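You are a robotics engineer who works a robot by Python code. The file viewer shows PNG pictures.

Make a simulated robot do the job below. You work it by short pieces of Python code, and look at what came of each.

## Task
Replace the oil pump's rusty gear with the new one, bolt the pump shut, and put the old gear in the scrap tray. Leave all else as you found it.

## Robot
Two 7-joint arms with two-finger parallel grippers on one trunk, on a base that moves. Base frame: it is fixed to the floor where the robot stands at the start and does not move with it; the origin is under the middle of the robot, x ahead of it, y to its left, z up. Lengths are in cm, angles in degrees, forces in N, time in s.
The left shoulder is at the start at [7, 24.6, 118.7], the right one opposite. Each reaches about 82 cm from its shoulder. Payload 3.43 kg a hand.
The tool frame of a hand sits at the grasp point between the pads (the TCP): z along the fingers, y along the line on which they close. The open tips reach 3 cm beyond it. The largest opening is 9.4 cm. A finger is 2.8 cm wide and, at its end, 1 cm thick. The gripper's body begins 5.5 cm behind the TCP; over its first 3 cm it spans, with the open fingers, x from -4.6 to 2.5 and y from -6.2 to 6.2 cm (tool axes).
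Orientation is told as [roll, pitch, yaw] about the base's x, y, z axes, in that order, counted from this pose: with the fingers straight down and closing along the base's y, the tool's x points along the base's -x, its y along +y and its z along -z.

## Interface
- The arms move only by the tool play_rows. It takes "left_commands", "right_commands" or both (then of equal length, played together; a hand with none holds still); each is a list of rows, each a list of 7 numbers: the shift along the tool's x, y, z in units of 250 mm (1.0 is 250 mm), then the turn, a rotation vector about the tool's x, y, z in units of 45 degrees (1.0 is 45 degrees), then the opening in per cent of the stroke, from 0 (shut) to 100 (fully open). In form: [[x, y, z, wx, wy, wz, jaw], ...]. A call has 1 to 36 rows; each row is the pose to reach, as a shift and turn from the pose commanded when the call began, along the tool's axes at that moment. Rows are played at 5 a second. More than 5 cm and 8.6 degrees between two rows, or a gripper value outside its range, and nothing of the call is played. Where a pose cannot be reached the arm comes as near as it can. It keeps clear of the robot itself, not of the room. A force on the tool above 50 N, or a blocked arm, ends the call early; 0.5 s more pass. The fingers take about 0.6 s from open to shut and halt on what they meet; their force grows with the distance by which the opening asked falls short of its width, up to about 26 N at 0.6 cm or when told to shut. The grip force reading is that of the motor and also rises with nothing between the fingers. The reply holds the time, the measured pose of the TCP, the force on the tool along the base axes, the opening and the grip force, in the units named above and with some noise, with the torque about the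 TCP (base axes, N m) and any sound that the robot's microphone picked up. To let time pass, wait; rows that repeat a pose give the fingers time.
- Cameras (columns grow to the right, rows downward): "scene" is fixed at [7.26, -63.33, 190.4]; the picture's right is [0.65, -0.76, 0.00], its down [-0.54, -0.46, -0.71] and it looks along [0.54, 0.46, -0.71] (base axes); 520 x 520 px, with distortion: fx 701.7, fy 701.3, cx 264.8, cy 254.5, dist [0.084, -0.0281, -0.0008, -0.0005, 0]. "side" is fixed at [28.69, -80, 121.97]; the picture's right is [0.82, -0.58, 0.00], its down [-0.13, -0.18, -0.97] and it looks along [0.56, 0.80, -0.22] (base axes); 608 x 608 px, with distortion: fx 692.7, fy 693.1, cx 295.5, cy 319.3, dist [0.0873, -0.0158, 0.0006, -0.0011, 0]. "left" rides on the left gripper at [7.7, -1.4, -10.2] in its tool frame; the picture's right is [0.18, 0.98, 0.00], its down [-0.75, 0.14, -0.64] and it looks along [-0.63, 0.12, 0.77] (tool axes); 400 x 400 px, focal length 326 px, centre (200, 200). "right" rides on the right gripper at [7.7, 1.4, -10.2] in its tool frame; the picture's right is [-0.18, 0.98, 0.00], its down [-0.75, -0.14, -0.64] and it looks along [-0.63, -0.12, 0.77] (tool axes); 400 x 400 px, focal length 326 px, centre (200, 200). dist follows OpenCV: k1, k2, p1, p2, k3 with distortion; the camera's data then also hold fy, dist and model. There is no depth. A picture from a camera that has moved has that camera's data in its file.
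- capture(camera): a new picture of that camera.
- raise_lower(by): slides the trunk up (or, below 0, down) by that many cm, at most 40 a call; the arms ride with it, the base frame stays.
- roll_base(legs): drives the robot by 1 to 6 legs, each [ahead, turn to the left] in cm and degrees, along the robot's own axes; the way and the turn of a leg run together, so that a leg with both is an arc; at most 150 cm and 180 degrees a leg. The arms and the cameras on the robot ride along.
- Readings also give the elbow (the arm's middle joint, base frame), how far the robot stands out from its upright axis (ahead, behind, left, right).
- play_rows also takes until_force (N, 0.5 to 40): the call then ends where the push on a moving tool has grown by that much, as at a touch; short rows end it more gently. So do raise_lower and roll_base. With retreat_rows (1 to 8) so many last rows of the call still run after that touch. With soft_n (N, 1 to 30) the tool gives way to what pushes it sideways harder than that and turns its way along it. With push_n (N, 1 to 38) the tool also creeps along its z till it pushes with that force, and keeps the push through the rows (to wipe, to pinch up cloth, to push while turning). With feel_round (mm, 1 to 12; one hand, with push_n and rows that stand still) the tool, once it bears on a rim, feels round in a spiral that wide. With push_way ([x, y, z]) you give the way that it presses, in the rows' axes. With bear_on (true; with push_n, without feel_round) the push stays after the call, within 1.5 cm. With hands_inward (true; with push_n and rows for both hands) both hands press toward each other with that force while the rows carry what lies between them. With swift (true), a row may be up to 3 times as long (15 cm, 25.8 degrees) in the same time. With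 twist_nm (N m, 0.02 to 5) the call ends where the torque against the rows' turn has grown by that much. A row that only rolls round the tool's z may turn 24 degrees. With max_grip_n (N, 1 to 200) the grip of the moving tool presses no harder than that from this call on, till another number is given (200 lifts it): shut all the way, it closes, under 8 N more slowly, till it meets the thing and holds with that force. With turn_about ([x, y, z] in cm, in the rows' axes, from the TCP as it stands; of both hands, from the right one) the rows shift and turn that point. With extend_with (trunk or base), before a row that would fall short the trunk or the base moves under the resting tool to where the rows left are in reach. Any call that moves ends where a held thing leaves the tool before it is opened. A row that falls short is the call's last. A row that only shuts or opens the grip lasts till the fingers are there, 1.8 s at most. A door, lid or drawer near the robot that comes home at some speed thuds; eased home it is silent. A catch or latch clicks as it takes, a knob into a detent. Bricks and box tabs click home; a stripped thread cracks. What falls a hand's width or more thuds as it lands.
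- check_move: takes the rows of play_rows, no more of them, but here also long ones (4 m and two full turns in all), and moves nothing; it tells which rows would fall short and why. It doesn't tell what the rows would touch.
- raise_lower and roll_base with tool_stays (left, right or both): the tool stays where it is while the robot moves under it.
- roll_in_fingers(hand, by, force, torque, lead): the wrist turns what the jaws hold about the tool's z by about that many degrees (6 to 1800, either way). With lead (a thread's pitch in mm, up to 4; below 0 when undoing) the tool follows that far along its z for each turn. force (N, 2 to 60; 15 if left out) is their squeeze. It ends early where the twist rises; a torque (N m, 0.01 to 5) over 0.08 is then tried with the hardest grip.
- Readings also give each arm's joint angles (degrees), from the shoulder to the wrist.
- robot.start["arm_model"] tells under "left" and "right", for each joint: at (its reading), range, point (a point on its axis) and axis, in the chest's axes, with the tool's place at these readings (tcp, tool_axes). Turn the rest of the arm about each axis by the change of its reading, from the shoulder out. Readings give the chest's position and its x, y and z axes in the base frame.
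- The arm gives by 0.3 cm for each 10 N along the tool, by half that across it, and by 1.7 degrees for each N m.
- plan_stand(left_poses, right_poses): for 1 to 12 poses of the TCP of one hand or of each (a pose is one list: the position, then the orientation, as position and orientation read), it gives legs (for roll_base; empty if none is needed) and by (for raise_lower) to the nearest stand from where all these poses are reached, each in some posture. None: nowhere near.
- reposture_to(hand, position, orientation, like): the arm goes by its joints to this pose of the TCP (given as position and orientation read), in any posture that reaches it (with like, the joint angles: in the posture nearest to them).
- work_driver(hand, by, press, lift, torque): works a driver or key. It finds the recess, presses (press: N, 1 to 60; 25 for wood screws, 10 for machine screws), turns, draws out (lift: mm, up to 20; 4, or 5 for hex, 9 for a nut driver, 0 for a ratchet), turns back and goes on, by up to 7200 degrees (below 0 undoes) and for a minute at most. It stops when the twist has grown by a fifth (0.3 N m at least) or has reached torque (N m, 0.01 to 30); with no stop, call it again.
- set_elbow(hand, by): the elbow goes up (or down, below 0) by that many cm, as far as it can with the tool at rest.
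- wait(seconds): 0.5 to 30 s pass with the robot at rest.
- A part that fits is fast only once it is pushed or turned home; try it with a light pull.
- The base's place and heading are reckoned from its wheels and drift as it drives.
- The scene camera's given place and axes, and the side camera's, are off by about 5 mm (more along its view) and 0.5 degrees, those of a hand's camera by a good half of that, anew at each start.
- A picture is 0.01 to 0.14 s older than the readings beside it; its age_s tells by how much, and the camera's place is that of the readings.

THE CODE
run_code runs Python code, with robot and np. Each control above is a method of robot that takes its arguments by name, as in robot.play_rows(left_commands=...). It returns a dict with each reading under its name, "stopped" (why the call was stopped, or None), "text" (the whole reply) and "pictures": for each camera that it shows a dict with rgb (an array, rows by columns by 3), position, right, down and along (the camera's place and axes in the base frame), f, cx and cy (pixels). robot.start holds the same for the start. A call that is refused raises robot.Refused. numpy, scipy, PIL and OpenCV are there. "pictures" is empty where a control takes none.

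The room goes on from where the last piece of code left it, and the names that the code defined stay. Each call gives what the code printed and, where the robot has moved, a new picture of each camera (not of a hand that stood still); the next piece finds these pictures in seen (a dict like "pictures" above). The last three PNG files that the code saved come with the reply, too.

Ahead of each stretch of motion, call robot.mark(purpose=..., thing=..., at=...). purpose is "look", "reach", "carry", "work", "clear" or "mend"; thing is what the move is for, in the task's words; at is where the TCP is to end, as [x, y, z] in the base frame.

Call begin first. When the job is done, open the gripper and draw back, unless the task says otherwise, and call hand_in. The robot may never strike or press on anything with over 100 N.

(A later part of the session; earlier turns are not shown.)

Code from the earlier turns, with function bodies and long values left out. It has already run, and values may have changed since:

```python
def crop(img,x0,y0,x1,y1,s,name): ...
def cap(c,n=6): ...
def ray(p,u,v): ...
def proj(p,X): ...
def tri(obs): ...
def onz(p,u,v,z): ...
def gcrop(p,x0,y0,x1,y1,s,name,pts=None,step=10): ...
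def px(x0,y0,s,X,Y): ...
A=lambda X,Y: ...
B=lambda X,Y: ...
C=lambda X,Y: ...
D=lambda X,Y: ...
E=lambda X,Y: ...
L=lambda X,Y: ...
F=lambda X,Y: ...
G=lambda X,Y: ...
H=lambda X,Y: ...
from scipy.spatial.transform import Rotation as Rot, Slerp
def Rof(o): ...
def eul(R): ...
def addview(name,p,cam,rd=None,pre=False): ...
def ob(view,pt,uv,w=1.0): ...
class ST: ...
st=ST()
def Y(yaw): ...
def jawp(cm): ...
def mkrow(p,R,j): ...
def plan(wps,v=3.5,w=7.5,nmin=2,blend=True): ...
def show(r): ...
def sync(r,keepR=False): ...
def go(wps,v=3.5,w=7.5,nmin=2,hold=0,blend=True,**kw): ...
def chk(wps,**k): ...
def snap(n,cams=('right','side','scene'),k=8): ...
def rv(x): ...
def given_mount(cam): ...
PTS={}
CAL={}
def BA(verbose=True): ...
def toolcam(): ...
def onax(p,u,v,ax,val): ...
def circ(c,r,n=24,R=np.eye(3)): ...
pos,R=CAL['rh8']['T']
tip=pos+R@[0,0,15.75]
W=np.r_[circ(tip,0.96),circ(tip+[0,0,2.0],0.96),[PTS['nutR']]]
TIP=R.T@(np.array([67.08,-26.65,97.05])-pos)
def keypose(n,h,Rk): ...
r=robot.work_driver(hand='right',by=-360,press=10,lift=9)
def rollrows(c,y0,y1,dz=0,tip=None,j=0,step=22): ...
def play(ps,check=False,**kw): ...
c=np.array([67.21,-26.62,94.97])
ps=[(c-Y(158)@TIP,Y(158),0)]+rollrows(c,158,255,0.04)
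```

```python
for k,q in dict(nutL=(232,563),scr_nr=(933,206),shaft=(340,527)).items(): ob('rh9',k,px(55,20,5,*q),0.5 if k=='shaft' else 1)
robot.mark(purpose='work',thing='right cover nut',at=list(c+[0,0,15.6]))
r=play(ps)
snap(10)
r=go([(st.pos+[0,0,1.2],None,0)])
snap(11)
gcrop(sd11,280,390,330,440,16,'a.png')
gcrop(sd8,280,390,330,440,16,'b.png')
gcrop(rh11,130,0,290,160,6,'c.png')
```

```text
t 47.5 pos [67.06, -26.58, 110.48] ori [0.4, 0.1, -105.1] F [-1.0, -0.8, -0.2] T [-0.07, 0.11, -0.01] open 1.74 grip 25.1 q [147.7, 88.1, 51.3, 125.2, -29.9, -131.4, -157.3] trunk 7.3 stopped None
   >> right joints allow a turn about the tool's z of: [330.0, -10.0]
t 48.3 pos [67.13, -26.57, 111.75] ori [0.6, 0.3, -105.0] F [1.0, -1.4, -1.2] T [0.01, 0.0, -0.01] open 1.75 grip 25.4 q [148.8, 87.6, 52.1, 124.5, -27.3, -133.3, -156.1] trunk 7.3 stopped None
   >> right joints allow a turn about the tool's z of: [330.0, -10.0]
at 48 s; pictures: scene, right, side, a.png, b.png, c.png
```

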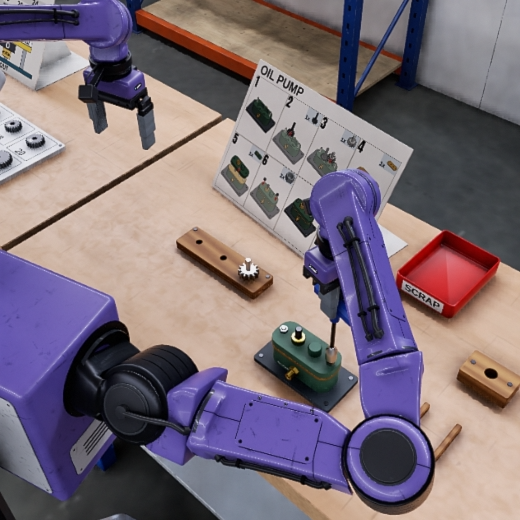

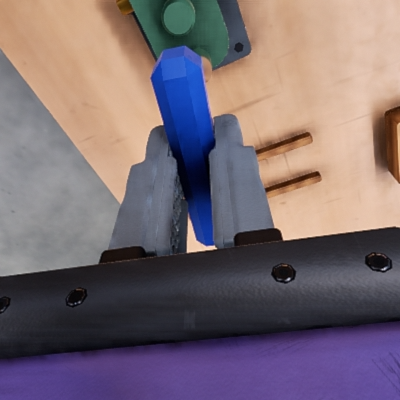

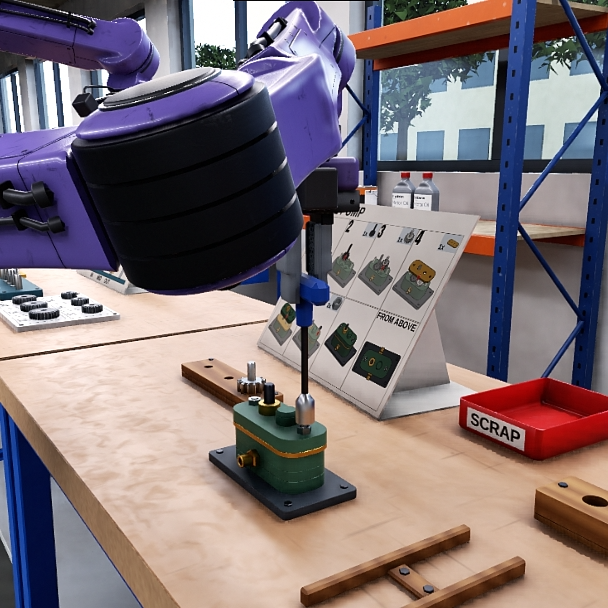

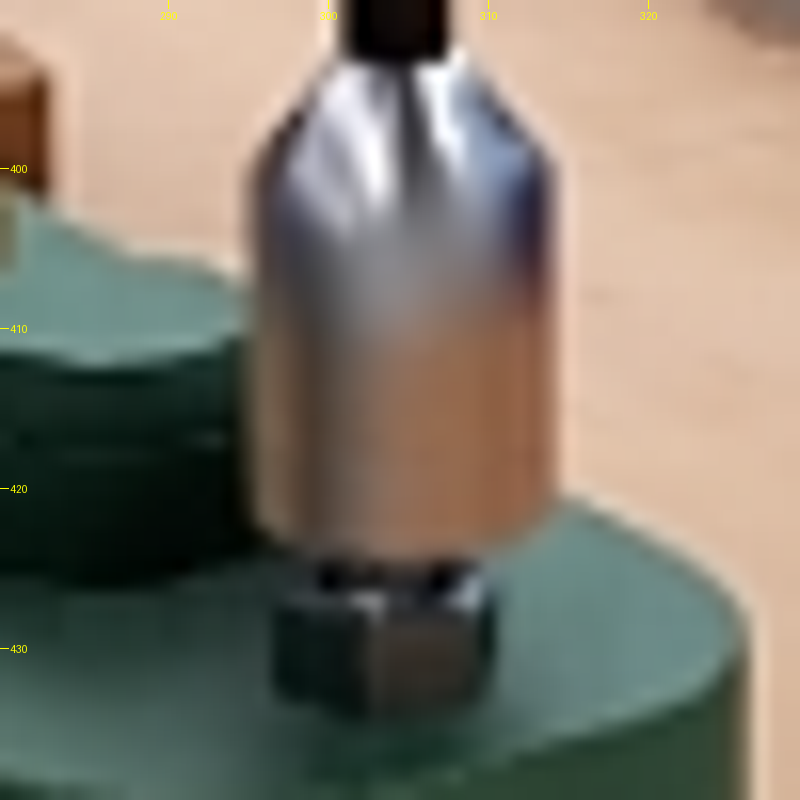

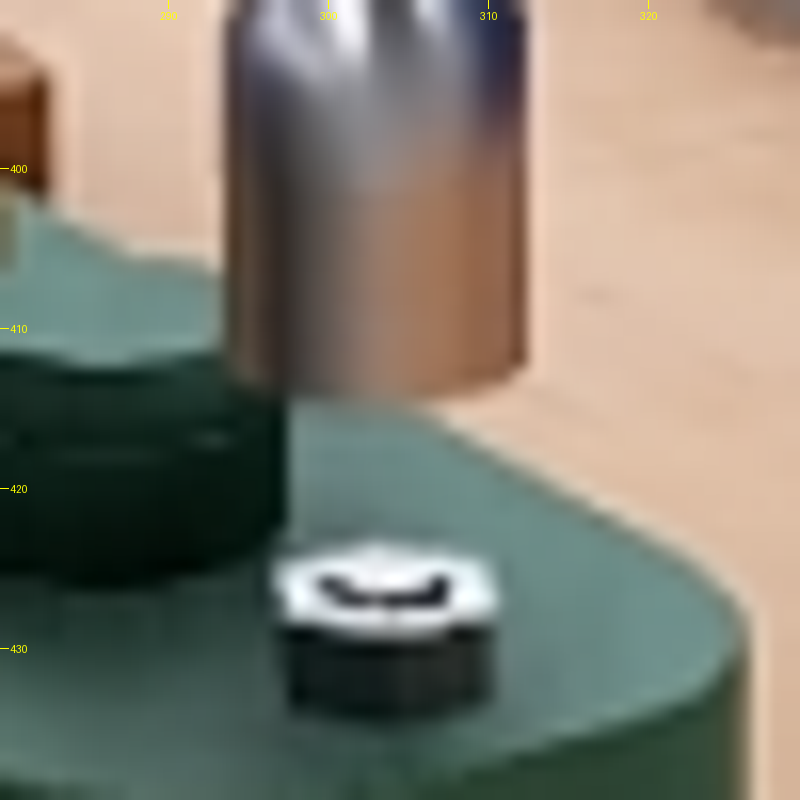

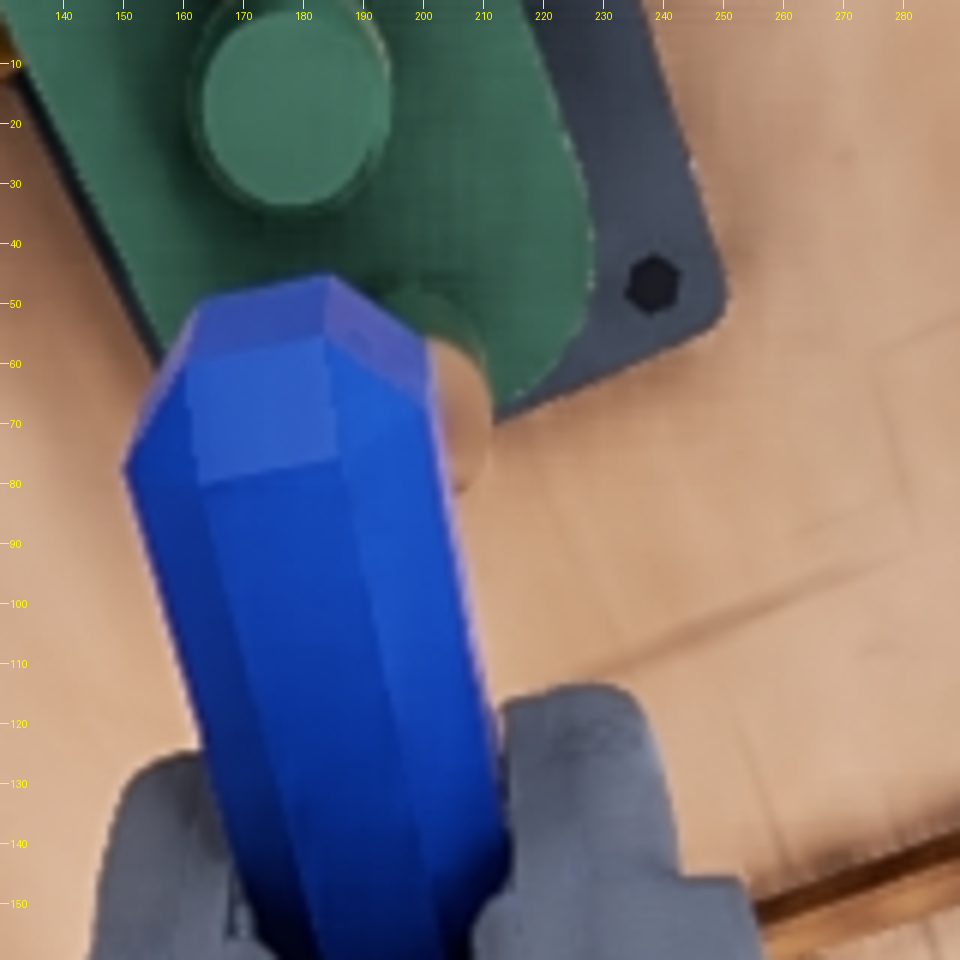

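```python
for k,q in dict(boss=(297,108),scr_fr=(654,285)).items(): ob('rh11',k,px(130,0,6,*q))
BA(False); print({k:PTS[k].round(2) for k in ['nutR','nutL','boss','shaft']})
def meas(r): return np.array(r['right_position'],float),Rof(r['right_orientation'])
def filt(r,a=0.5):
    p,R=meas(r); st.pos=st.pos+a*(p-st.pos); st.R=st.R@Rot.from_rotvec(a*Rot.from_matrix(st.R.T@R).as_rotvec()).as_matrix()
def tipnow(r): p,R=meas(r); return (p+R@TIP).round(2)
pos,R=CAL['rh11']['T']; print(pos+R@TIP,eul(R))
st.pos=pos.copy(); st.R=R.copy()
c=PTS['nutR']+[0,0,0.7]
r=play(rollrows(c,255,-48,0,step=23)); print(tipnow(r))
snap(12)
gcrop(sd12,280,390,330,440,16,'a.png')
```

```text
{'nutR': array([ 67.19, -26.63,  95.45]), 'nutL': array([ 67.61, -16.45,  95.45]), 'boss': array([ 67.36, -23.33,  96.25]), 'shaft': array([ 67.48, -19.76,  98.05])}
[ 67.20137058 -26.61605959  96.11274757] [   0.61043199    0.34586425 -105.00334302]
t 51.8 pos [67.23, -26.49, 111.7] ori [-0.3, 0.4, -47.9] F [-0.5, -0.1, -1.7] T [0.01, 0.02, 0.02] open 1.74 grip 25.7 q [152.4, 86.2, 47.8, 123.4, -26.7, -132.5, 146.1] trunk 7.3 stopped None
   >> right joints allow a turn about the tool's z of: [20.0, -320.0]
[ 67.11 -26.56  96.09]
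at 52 s; pictures: scene, right, side, a.png
```

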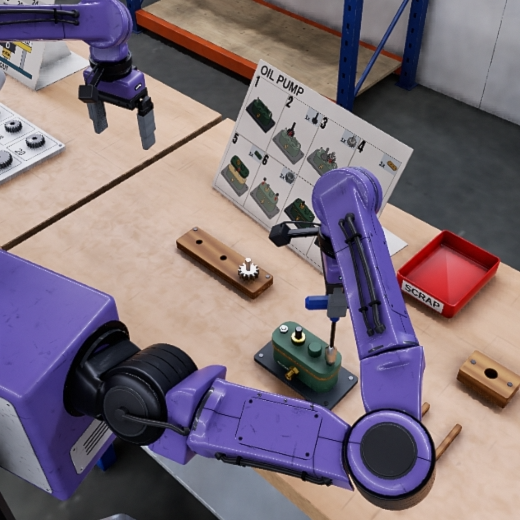

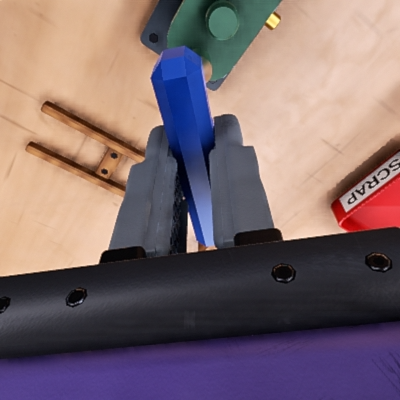

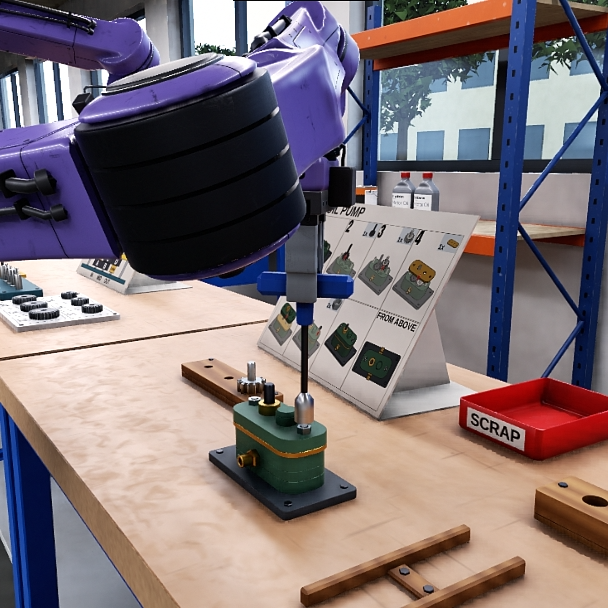

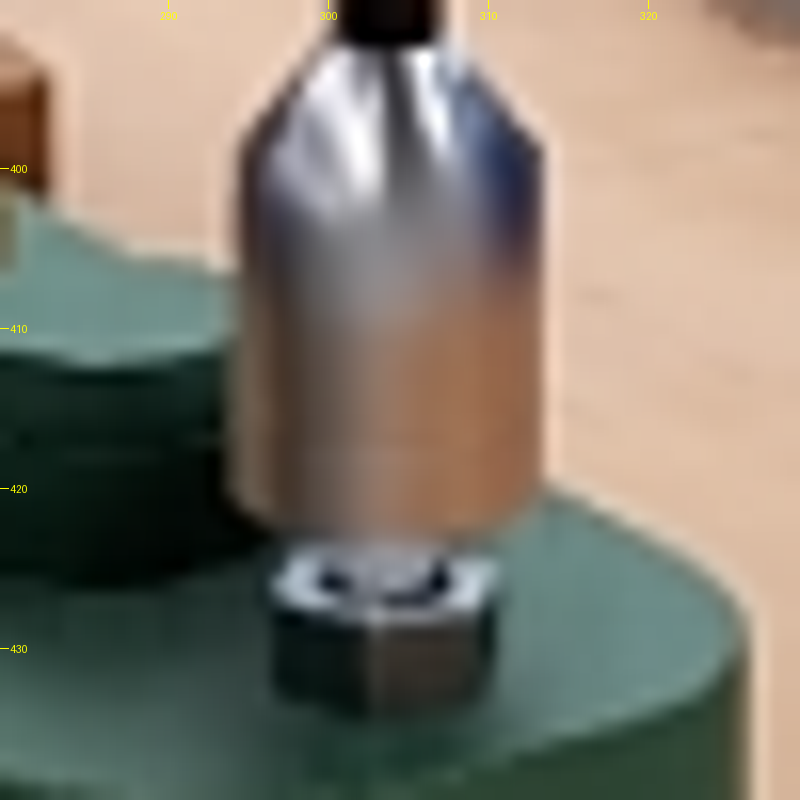

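```python
def seat(n,z,yaw):
    c=np.r_[PTS[n][:2],z]
    r=go([(c-Y(yaw)@TIP,Y(yaw),0)],v=0.6,until_force=4)
    t=tipnow(r); print('tip',t)
    return (not r['stopped']) and r['right_ft_force'][2]<2.5
ok=seat('nutR',95.0,-48)
if ok:
    c=np.r_[PTS['nutR'][:2],95.0]
    ps=rollrows(c,-48,258,0.1,step=23); ps+=[(ps[-1][0]+[0,0,0.5],Y(255),0),(ps[-1][0]+[0,0,1.2],Y(255),0)]
    r=play(ps); print(tipnow(r))
    snap(13)
    gcrop(sd13,280,390,330,440,16,'a.png')
```

```text
t 53.0 pos [67.17, -26.55, 110.59] ori [-0.2, 0.1, -47.7] F [1.2, -1.1, -0.6] T [-0.15, -0.04, -0.01] open 1.74 grip 25.4 q [151.5, 87.3, 47.1, 124.7, -29.4, -131.0, 145.2] trunk 7.3 stopped None
   >> right joints allow a turn about the tool's z of: [30.0, -310.0]
tip [ 67.13 -26.66  94.98]
t 56.7 pos [67.4, -26.59, 111.9] ori [-0.1, -0.3, -105.0] F [0.7, -0.4, -1.0] T [0.0, -0.01, -0.05] open 1.74 grip 25.6 q [146.1, 86.3, 54.4, 123.3, -26.4, -133.5, -156.0] trunk 7.3 stopped None
   >> right joints allow a turn about the tool's z of: [330.0, -10.0]
[ 67.28 -26.73  96.29]
at 57 s; pictures: scene, right, side, a.png
```

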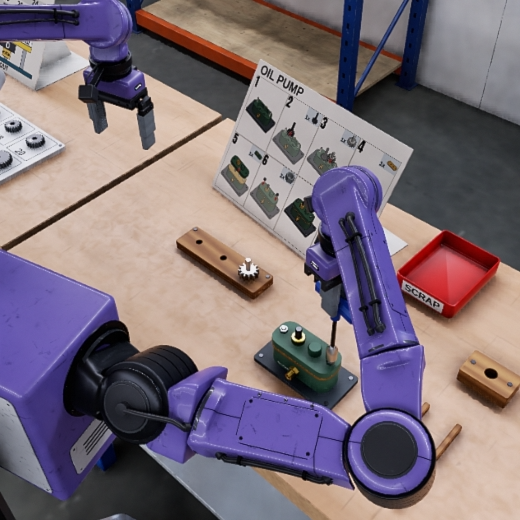

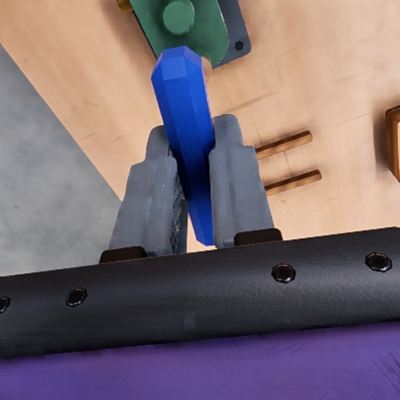

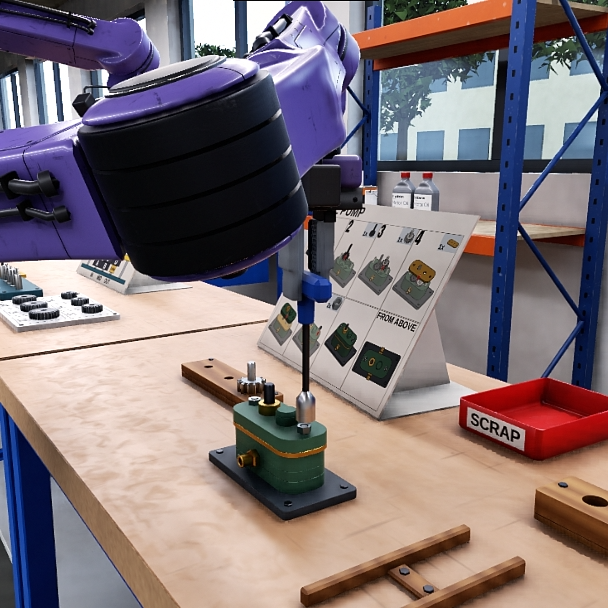

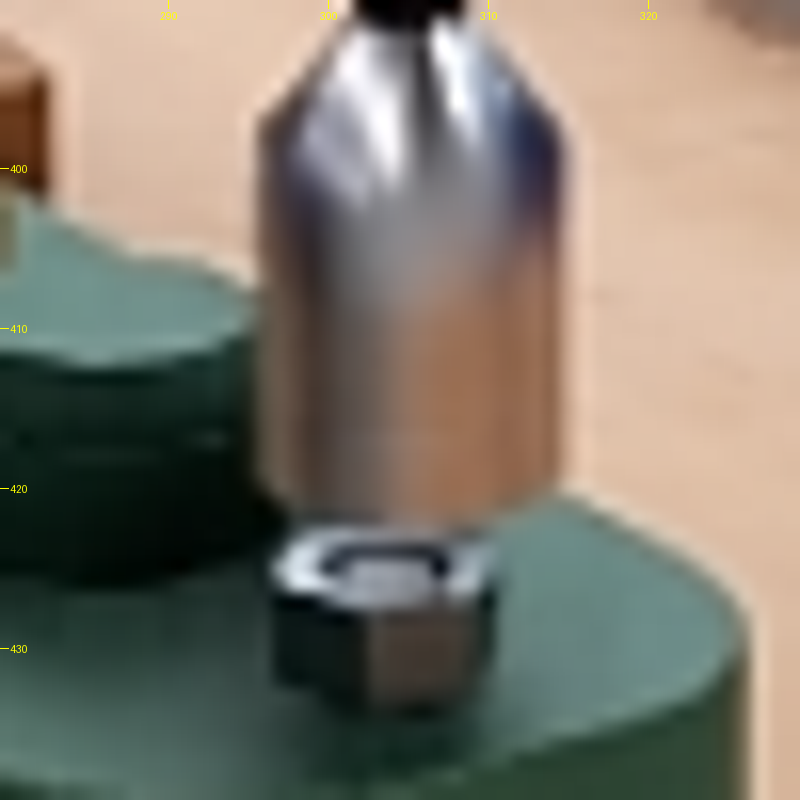

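```python
def stroke_out(n,rise,y0=-48,y1=258,yfrom=255):
    top=PTS[n][2]+rise
    if yfrom is not None:
        filt(st.r,0.3)
        r=play(rollrows(np.r_[PTS[n][:2],top+0.5],yfrom,y0,0,step=23)); print(tipnow(r)); filt(r,0.3)
    if not seat(n,top-0.5,y0): return False
    ps=rollrows(np.r_[PTS[n][:2],top-0.5],y0,y1,0.125*(y1-y0)/360,step=23); ps+=[(ps[-1][0]+[0,0,0.5],Y(y1-3),0),(ps[-1][0]+[0,0,1.2],Y(y1-3),0)]
    r=play(ps); print(tipnow(r)); return not r['stopped']
for i,rise in enumerate((0.16,0.265)):
    ok=stroke_out('nutR',rise)
    snap(14+i,('side',)); gcrop(globals()['sd%d'%(14+i)],280,390,330,440,16,'ab'[i]+'.png')
    if not ok: break
```

```text
t 60.3 pos [67.26, -26.63, 111.54] ori [0.1, 0.6, -47.6] F [1.3, -0.3, -0.7] T [0.04, 0.02, -0.01] open 1.74 grip 25.9 q [156.8, 86.6, 43.3, 123.6, -26.9, -132.2, 145.3] trunk 7.3 stopped None
   >> right joints allow a turn about the tool's z of: [20.0, -320.0]
[ 67.18 -26.59  95.93]
t 61.5 pos [67.14, -26.54, 110.66] ori [0.0, -0.2, -48.1] F [0.5, -0.2, -1.0] T [-0.07, -0.06, 0.02] open 1.74 grip 25.7 q [156.3, 87.4, 42.8, 124.9, -29.3, -131.1, 145.6] trunk 7.2 stopped None
   >> right joints allow a turn about the tool's z of: [20.0, -320.0]
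tip [ 67.19 -26.68  95.05]
t 65.3 pos [67.31, -26.43, 112.02] ori [-0.1, 0.2, -104.9] F [-0.4, 0.5, -1.9] T [0.02, 0.01, -0.02] open 1.74 grip 25.7 q [148.8, 86.5, 52.1, 123.6, -26.2, -133.4, -155.9] trunk 7.2 stopped None
   >> right joints allow a turn about the tool's z of: [330.0, -10.0]
[ 67.22 -26.43  96.41]
Traceback (most recent call last):
  File "code26", line 11, in <module>
    ok=stroke_out('nutR',rise)
  File "code26", line 6, in stroke_out
    r=play(rollrows(np.r_[PTS[n][:2],top+0.5],yfrom,y0,0,step=23)); print(tipnow(r)); filt(r,0.3)
  File "code22", line 12, in play
    r=robot.play_rows(right_commands=rows,**kw); show(r); st.r=r; st.jaw=ps[-1][2]
Refused: row 1 steps farther than a row can; nothing moved
at 65 s; pictures: scene, side, a.png
```

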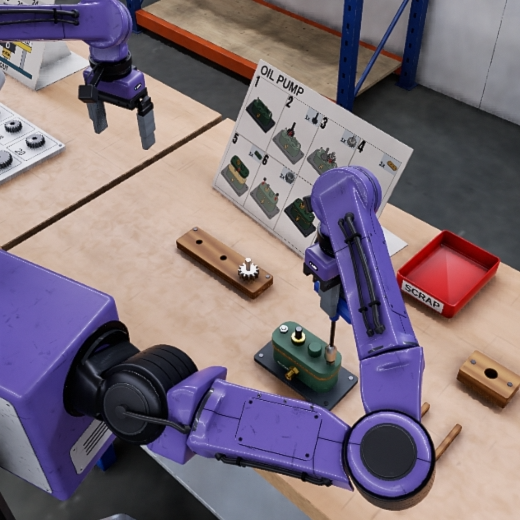

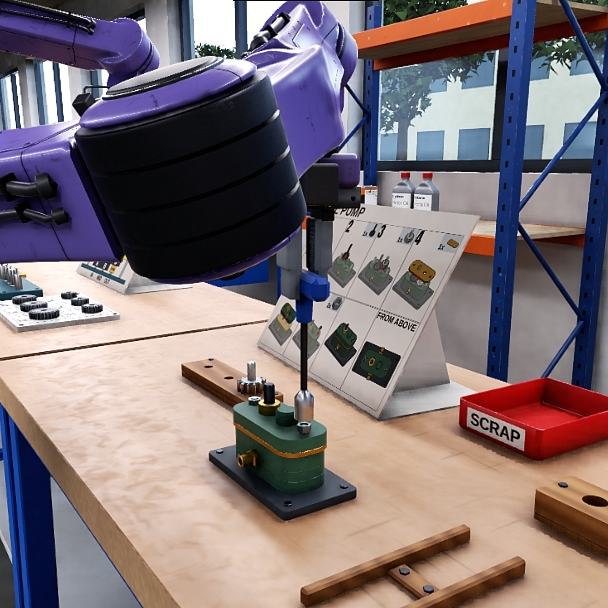

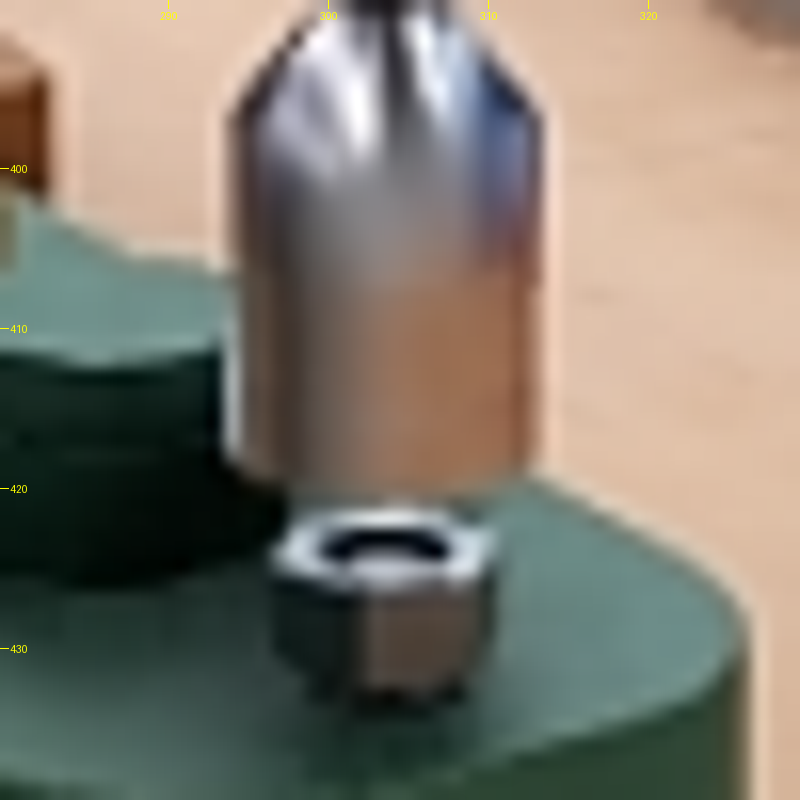

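```python
def rollrows(c,y0,y1,dz=0,tip=None,j=0,step=23):
    tip=TIP if tip is None else tip
    D=abs(y1-y0); n=int(np.ceil((D-7-10)/step)); s=np.r_[7,7+(D-17)*np.arange(1,n+1)/n,D]/D
    return [(np.array(c)+[0,0,dz*t]-Y(y0+(y1-y0)*t)@tip,Y(y0+(y1-y0)*t),j) for t in s]
def stroke_out(n,rise,y0=-48,y1=258,yfrom=255):
    top=PTS[n][2]+rise
    if yfrom is not None:
        filt(st.r,0.3)
        r=play(rollrows(np.r_[PTS[n][:2],top+0.55],yfrom,y0,-0.1)); print(tipnow(r)); filt(r,0.3)
    if not seat(n,top-0.5,y0): return False
    ps=rollrows(np.r_[PTS[n][:2],top-0.5],y0,y1,0.125*(y1-y0)/360); ps+=[(ps[-1][0]+[0,0,0.5],Y(y1-3),0),(ps[-1][0]+[0,0,1.1],Y(y1-3),0)]
    r=play(ps); print(tipnow(r)); return not r['stopped']
for i,rise in enumerate((0.27,0.375)):
    ok=stroke_out('nutR',rise)
    snap(15+i,('side',)); gcrop(globals()['sd%d'%(15+i)],280,390,330,440,16,'ab'[i]+'.png')
    if not ok: break
```

```text
t 68.8 pos [67.35, -26.58, 111.59] ori [-0.2, 0.5, -48.0] F [0.3, 0.6, -1.5] T [0.01, 0.01, -0.01] open 1.74 grip 25.3 q [152.9, 86.2, 47.3, 123.4, -26.7, -132.6, 146.2] trunk 7.2 stopped None
   >> right joints allow a turn about the tool's z of: [20.0, -320.0]
[ 67.23 -26.61  95.98]
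t 69.8 pos [67.12, -26.43, 110.93] ori [-0.1, -0.2, -47.9] F [0.4, 0.9, -1.0] T [0.02, -0.03, -0.01] open 1.74 grip 25.5 q [152.4, 87.2, 46.9, 124.7, -28.6, -131.8, 146.0] trunk 7.2 stopped None
   >> right joints allow a turn about the tool's z of: [20.0, -320.0]
tip [ 67.15 -26.58  95.32]
t 73.7 pos [67.11, -26.41, 111.98] ori [0.0, -0.4, -105.3] F [0.3, -0.5, -2.1] T [0.01, 0.01, -0.02] open 1.74 grip 25.1 q [146.7, 86.3, 54.5, 123.7, -25.3, -134.5, -154.7] trunk 7.2 stopped None
   >> right joints allow a turn about the tool's z of: [330.0, -10.0]
[ 67.01 -26.58  96.37]
t 77.3 pos [67.35, -26.6, 111.96] ori [-0.2, 0.3, -47.7] F [-0.3, 0.0, -1.6] T [0.0, 0.01, 0.0] open 1.74 grip 25.6 q [151.5, 86.1, 49.2, 123.3, -25.9, -133.4, 146.6] trunk 7.2 stopped None
   >> right joints allow a turn about the tool's z of: [20.0, -320.0]
[ 67.27 -26.67  96.35]
t 78.3 pos [67.07, -26.46, 110.94] ori [-0.1, -0.3, -48.1] F [0.4, 0.3, -0.1] T [0.01, -0.03, 0.03] open 1.74 grip 25.7 q [150.9, 87.3, 48.7, 124.8, -28.4, -132.1, 146.6] trunk 7.2 stopped None
   >> right joints allow a turn about the tool's z of: [20.0, -320.0]
tip [ 67.12 -26.64  95.33]
t 82.2 pos [67.16, -26.68, 112.09] ori [0.3, -0.3, -105.1] F [0.5, 0.3, -0.5] T [0.01, -0.05, 0.0] open 1.74 grip 25.1 q [145.5, 86.8, 55.9, 123.9, -25.5, -134.8, -154.6] trunk 7.2 stopped None
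   >> right joints allow a turn about the tool's z of: [330.0, -10.0]
[ 67.14 -26.84  96.48]
at 82 s; pictures: scene, side, a.png, b.png
```

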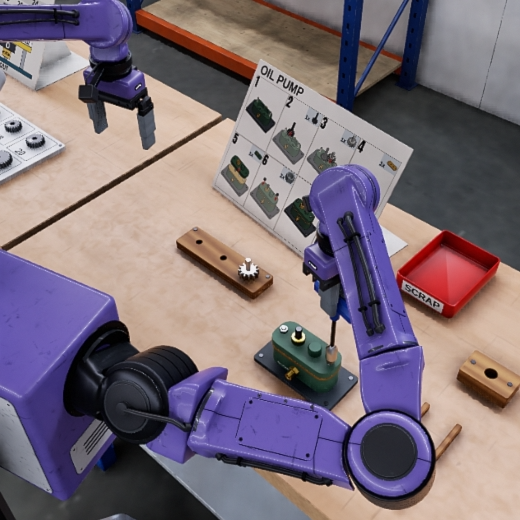

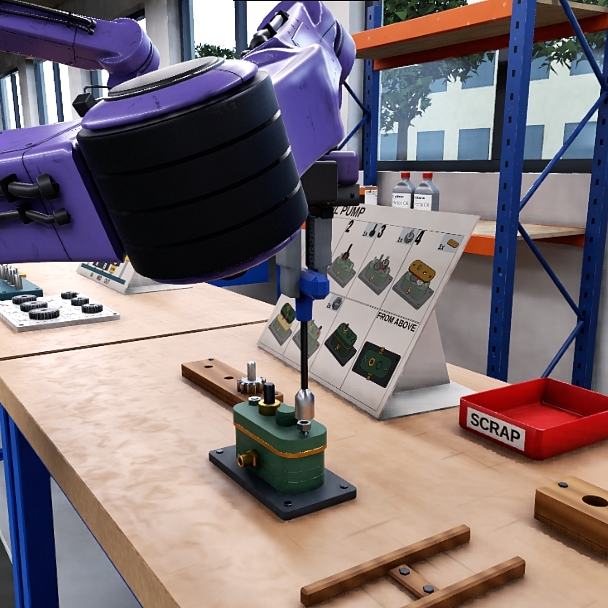

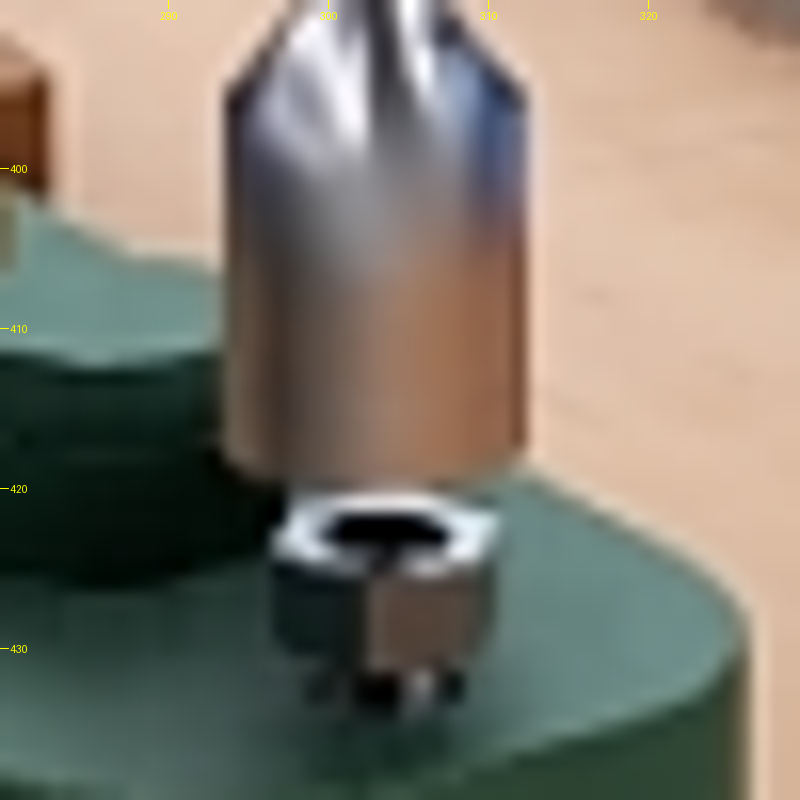

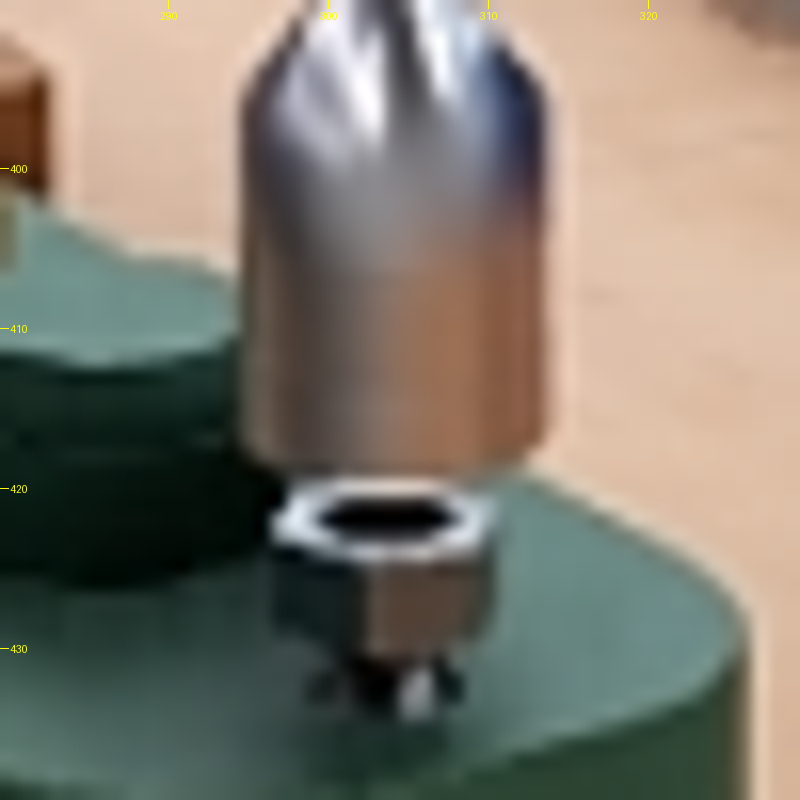

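```python
def hexang(cam,pts,c,z):
    a=[np.degrees(np.arctan2(*(onz(cam,*q,z)-c)[[1,0]])) for q in pts]
    m=np.angle(np.mean(np.exp(6j*np.radians(a))))/6; print(np.round(np.mod(a,60),1)); return np.degrees(m)
aL=hexang(CAL['rh1'],[px(85,0,6,*q) for q in [(813,169),(856,203),(852,255),(804,284),(761,254),(767,199)]],PTS['nutL'],95.42)
aL2=hexang(CAL['rh9'],[px(55,20,5,*q) for q in [(256,595),(279,557),(253,521),(208,523),(188,560),(211,597)]],PTS['nutL'],95.42)
print(aL,aL2)
y0=(aL+aL2)/2-30
filt(st.r,0.5)
robot.mark(purpose='carry',thing='nut driver to the left cover nut',at=list(PTS['nutL']+[0,0,16.2]))
a=PTS['nutR'];b=PTS['nutL']
path=[(0,97.4),(0.08,98.8),(0.25,99.7),(0.45,100),(0.65,100),(0.85,99.8),(0.98,99.2),(1,98.2),(1,97.2),(1,96.5),(1,96.15)]
def ps_for(ys): return [(np.r_[(a+(b-a)*t)[:2],z]-Y(y)@TIP,Y(y),0) for (t,z),y in zip(path,ys)]
try:
    ys=248-23*np.arange(11)
    r=play(ps_for(ys)+rollrows(np.r_[b[:2],96.15],ys[-1],y0))
except robot.Refused as e:
    print(e); ys=248-8*np.arange(11)
    r=play(ps_for(ys)+rollrows(np.r_[b[:2],96.15],ys[-1],y0))
print(tipnow(r))
snap(17)
gcrop(sd17,230,360,320,440,10,'a.png')
```

```text
[58.3 56.5  1.3 59.5  0.1 59.9]
[46.2 58.  50.2 47.2 53.7 47.3]
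-0.7125245251743878 -9.663264416173963
row 2 steps farther than a row can; nothing moved
t 87.2 pos [67.49, -16.29, 111.83] ori [0.0, 0.2, -35.1] F [0.4, 0.8, -1.4] T [0.0, -0.02, 0.04] open 1.74 grip 25.1 q [154.6, 61.3, 40.9, 122.8, -29.4, -103.5, 127.1] trunk 7.2 stopped None
   >> right joints allow a turn about the tool's z of: [60.0, -350.0]
[ 67.48 -16.35  96.22]
at 87 s; pictures: scene, right, side, a.png
```

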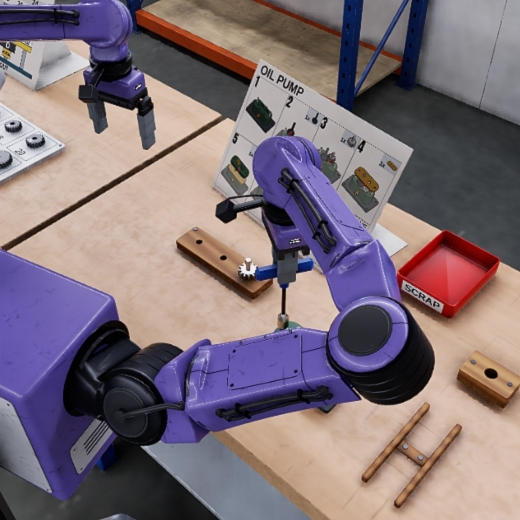

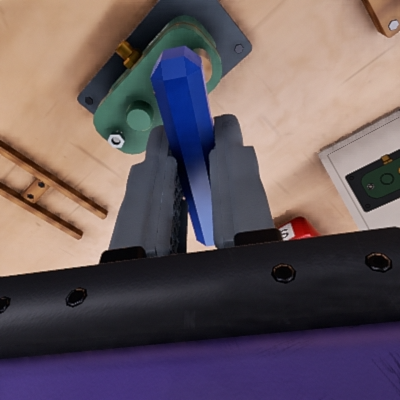

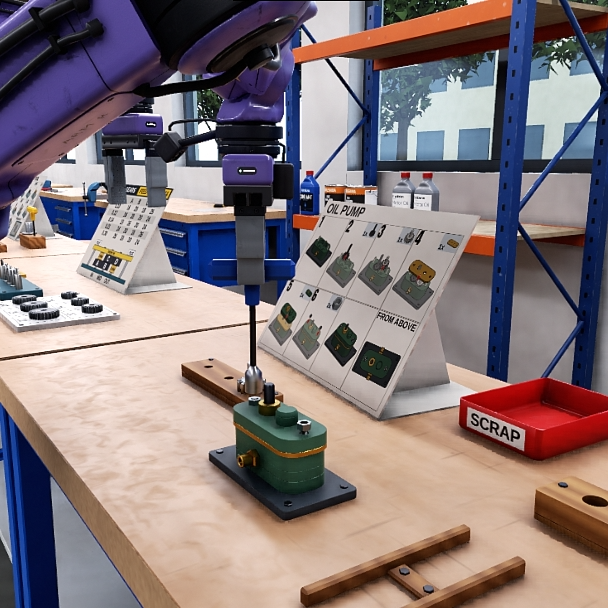

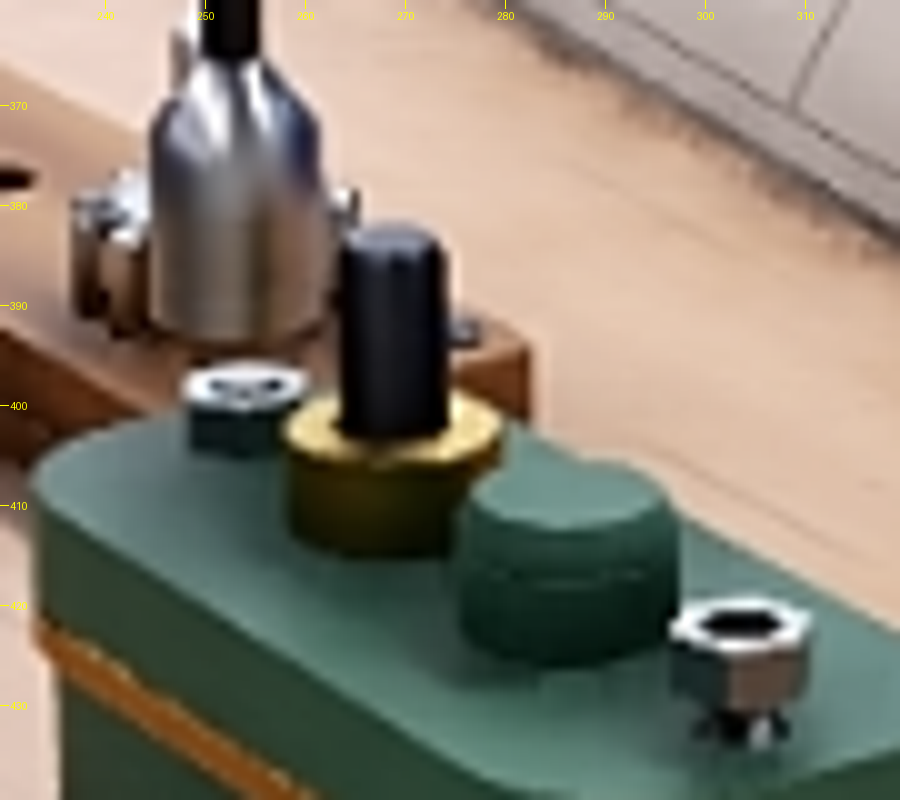

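```python
filt(r,0.8)
robot.mark(purpose='work',thing='left cover nut',at=list(PTS['nutL']+[0,0,15.1]))
ok=seat('nutL',94.95,-33)
if ok:
    c=np.r_[PTS['nutL'][:2],94.95]
    r=go([(c-Y(-21)@TIP,Y(-21),0)],w=3,twist_nm=2.0)
    snap(18,('side','right')); gcrop(sd18,230,360,320,440,10,'a.png')
```

```text
t 88.6 pos [67.46, -16.55, 110.54] ori [0.3, -0.2, -33.1] F [-1.2, 1.3, -0.5] T [0.09, 0.05, -0.01] open 1.74 grip 25.2 q [153.4, 62.4, 40.3, 124.0, -32.2, -102.0, 125.0] trunk 7.2 stopped None
   >> right joints allow a turn about the tool's z of: [60.0, -320.0]
tip [ 67.59 -16.6   94.93]
t 90.3 pos [67.77, -16.43, 110.61] ori [0.2, 0.2, -21.3] F [-0.8, 0.7, -0.3] T [0.04, 0.14, -0.02] open 1.74 grip 25.8 q [150.5, 63.5, 43.5, 123.6, -32.0, -104.1, 114.5] trunk 7.2 stopped None
   >> right joints allow a turn about the tool's z of: [70.0, -330.0]
at 90 s; pictures: scene, right, side, a.png
```

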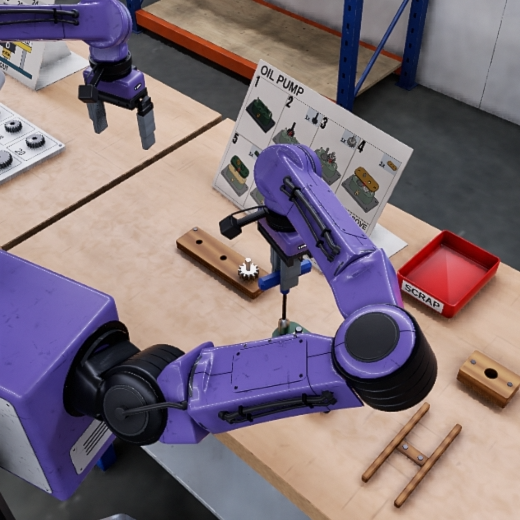

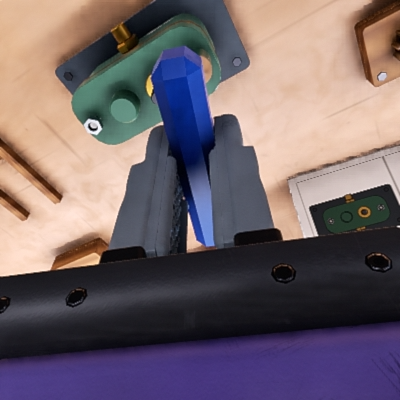

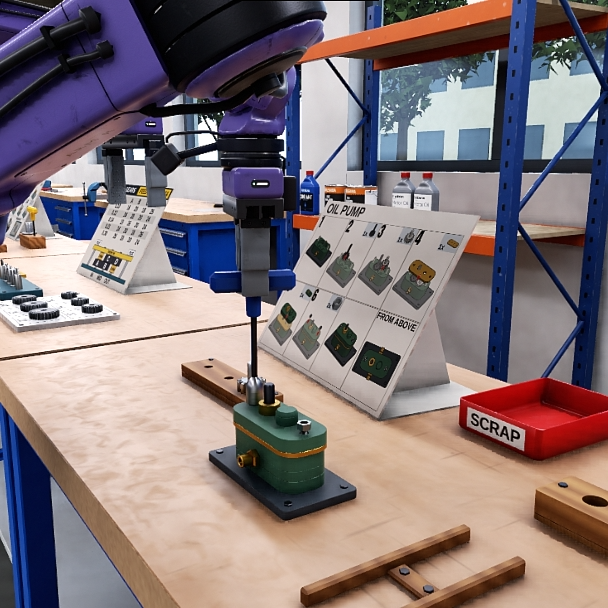

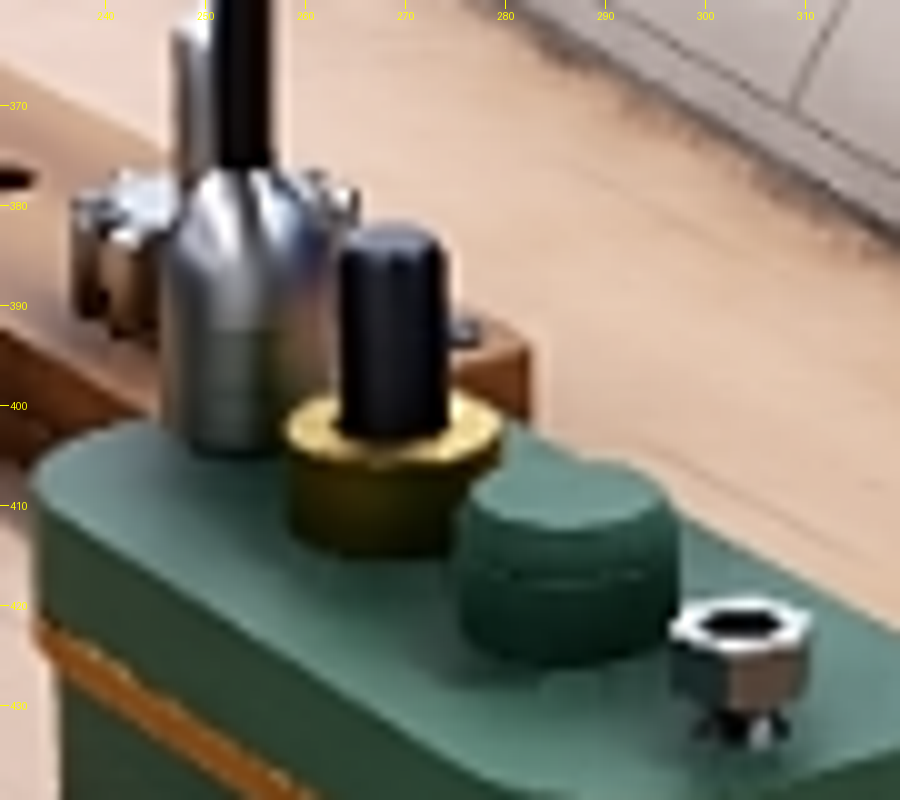

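```python
filt(r,0.4)
r=go([(c-Y(-8)@TIP,Y(-8),0)],w=4,twist_nm=2.0)
```

```text
t 91.7 pos [67.71, -16.31, 110.69] ori [0.0, -0.2, -8.0] F [0.3, 0.2, -0.5] T [0.02, 0.06, -0.01] open 1.74 grip 26.1 q [149.1, 64.0, 45.3, 124.0, -32.4, -105.1, 102.6] trunk 7.2 stopped None
   >> right joints allow a turn about the tool's z of: [90.0, -320.0]
at 92 s; pictures: scene, right, side
```

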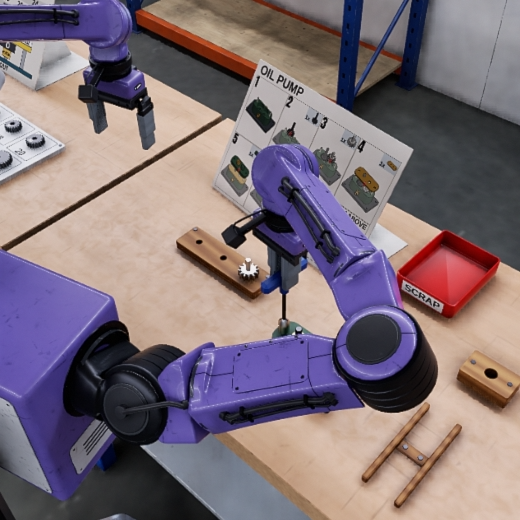

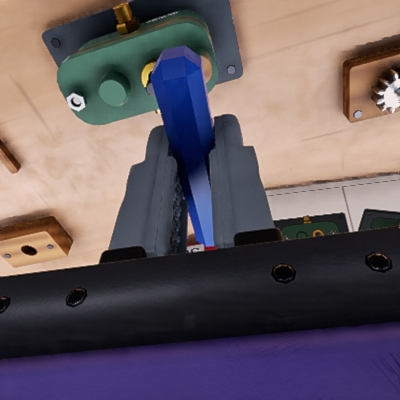

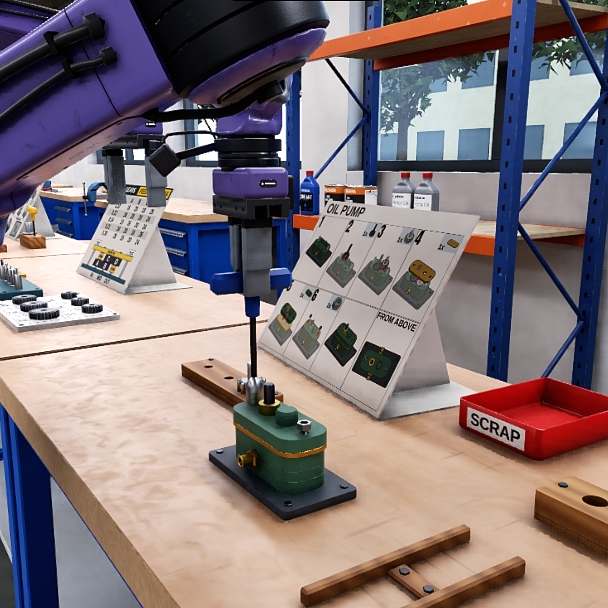

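```python
snap(19,('right',))
filt(r,0.4)
ps=rollrows(c,-8,248,0.09); ps+=[(ps[-1][0]+[0,0,0.5],Y(245),0),(ps[-1][0]+[0,0,1.1],Y(245),0)]
r=play(ps); print(tipnow(r))
snap(20,('side',)); gcrop(sd20,235,375,275,415,16,'a.png')
if not r['stopped']:
    ok=stroke_out('nutL',0.095,-58,248,245)
    snap(21,('side',)); gcrop(sd21,235,375,275,415,16,'b.png')
```

```text
t 95.0 pos [67.58, -16.45, 111.69] ori [0.1, -0.3, -115.0] F [0.3, 0.1, -1.1] T [0.0, 0.02, -0.01] open 1.74 grip 25.5 q [115.3, 70.1, 84.1, 123.0, -29.1, -125.2, -135.3] trunk 7.2 stopped None
   >> right joints allow a turn about the tool's z of: [340.0, -40.0]
[ 67.49 -16.59  96.08]
t 98.6 pos [67.64, -16.38, 111.61] ori [0.0, 0.0, -57.6] F [0.6, -0.3, -1.1] T [0.05, -0.01, 0.01] open 1.75 grip 25.4 q [158.0, 59.1, 36.5, 122.9, -29.4, -100.4, 147.2] trunk 7.2 stopped None
   >> right joints allow a turn about the tool's z of: [30.0, -360.0]
[ 67.64 -16.48  96.  ]
t 99.6 pos [67.54, -16.29, 110.6] ori [0.0, 0.0, -58.2] F [0.1, 0.7, -1.1] T [0.06, -0.01, 0.0] open 1.74 grip 25.4 q [156.2, 59.9, 37.0, 123.7, -31.3, -99.7, 148.1] trunk 7.2 stopped None
   >> right joints allow a turn about the tool's z of: [40.0, -360.0]
tip [ 67.54 -16.39  94.99]
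t 103.4 pos [67.67, -16.34, 111.95] ori [0.3, -0.2, -115.1] F [-0.5, -0.8, -1.2] T [0.02, 0.0, -0.02] open 1.74 grip 25.6 q [113.2, 69.9, 86.4, 122.8, -29.0, -126.1, -134.4] trunk 7.2 stopped None
   >> right joints allow a turn about the tool's z of: [340.0, -40.0]
[ 67.64 -16.47  96.34]
at 103 s; pictures: scene, right, side, a.png, b.png
```

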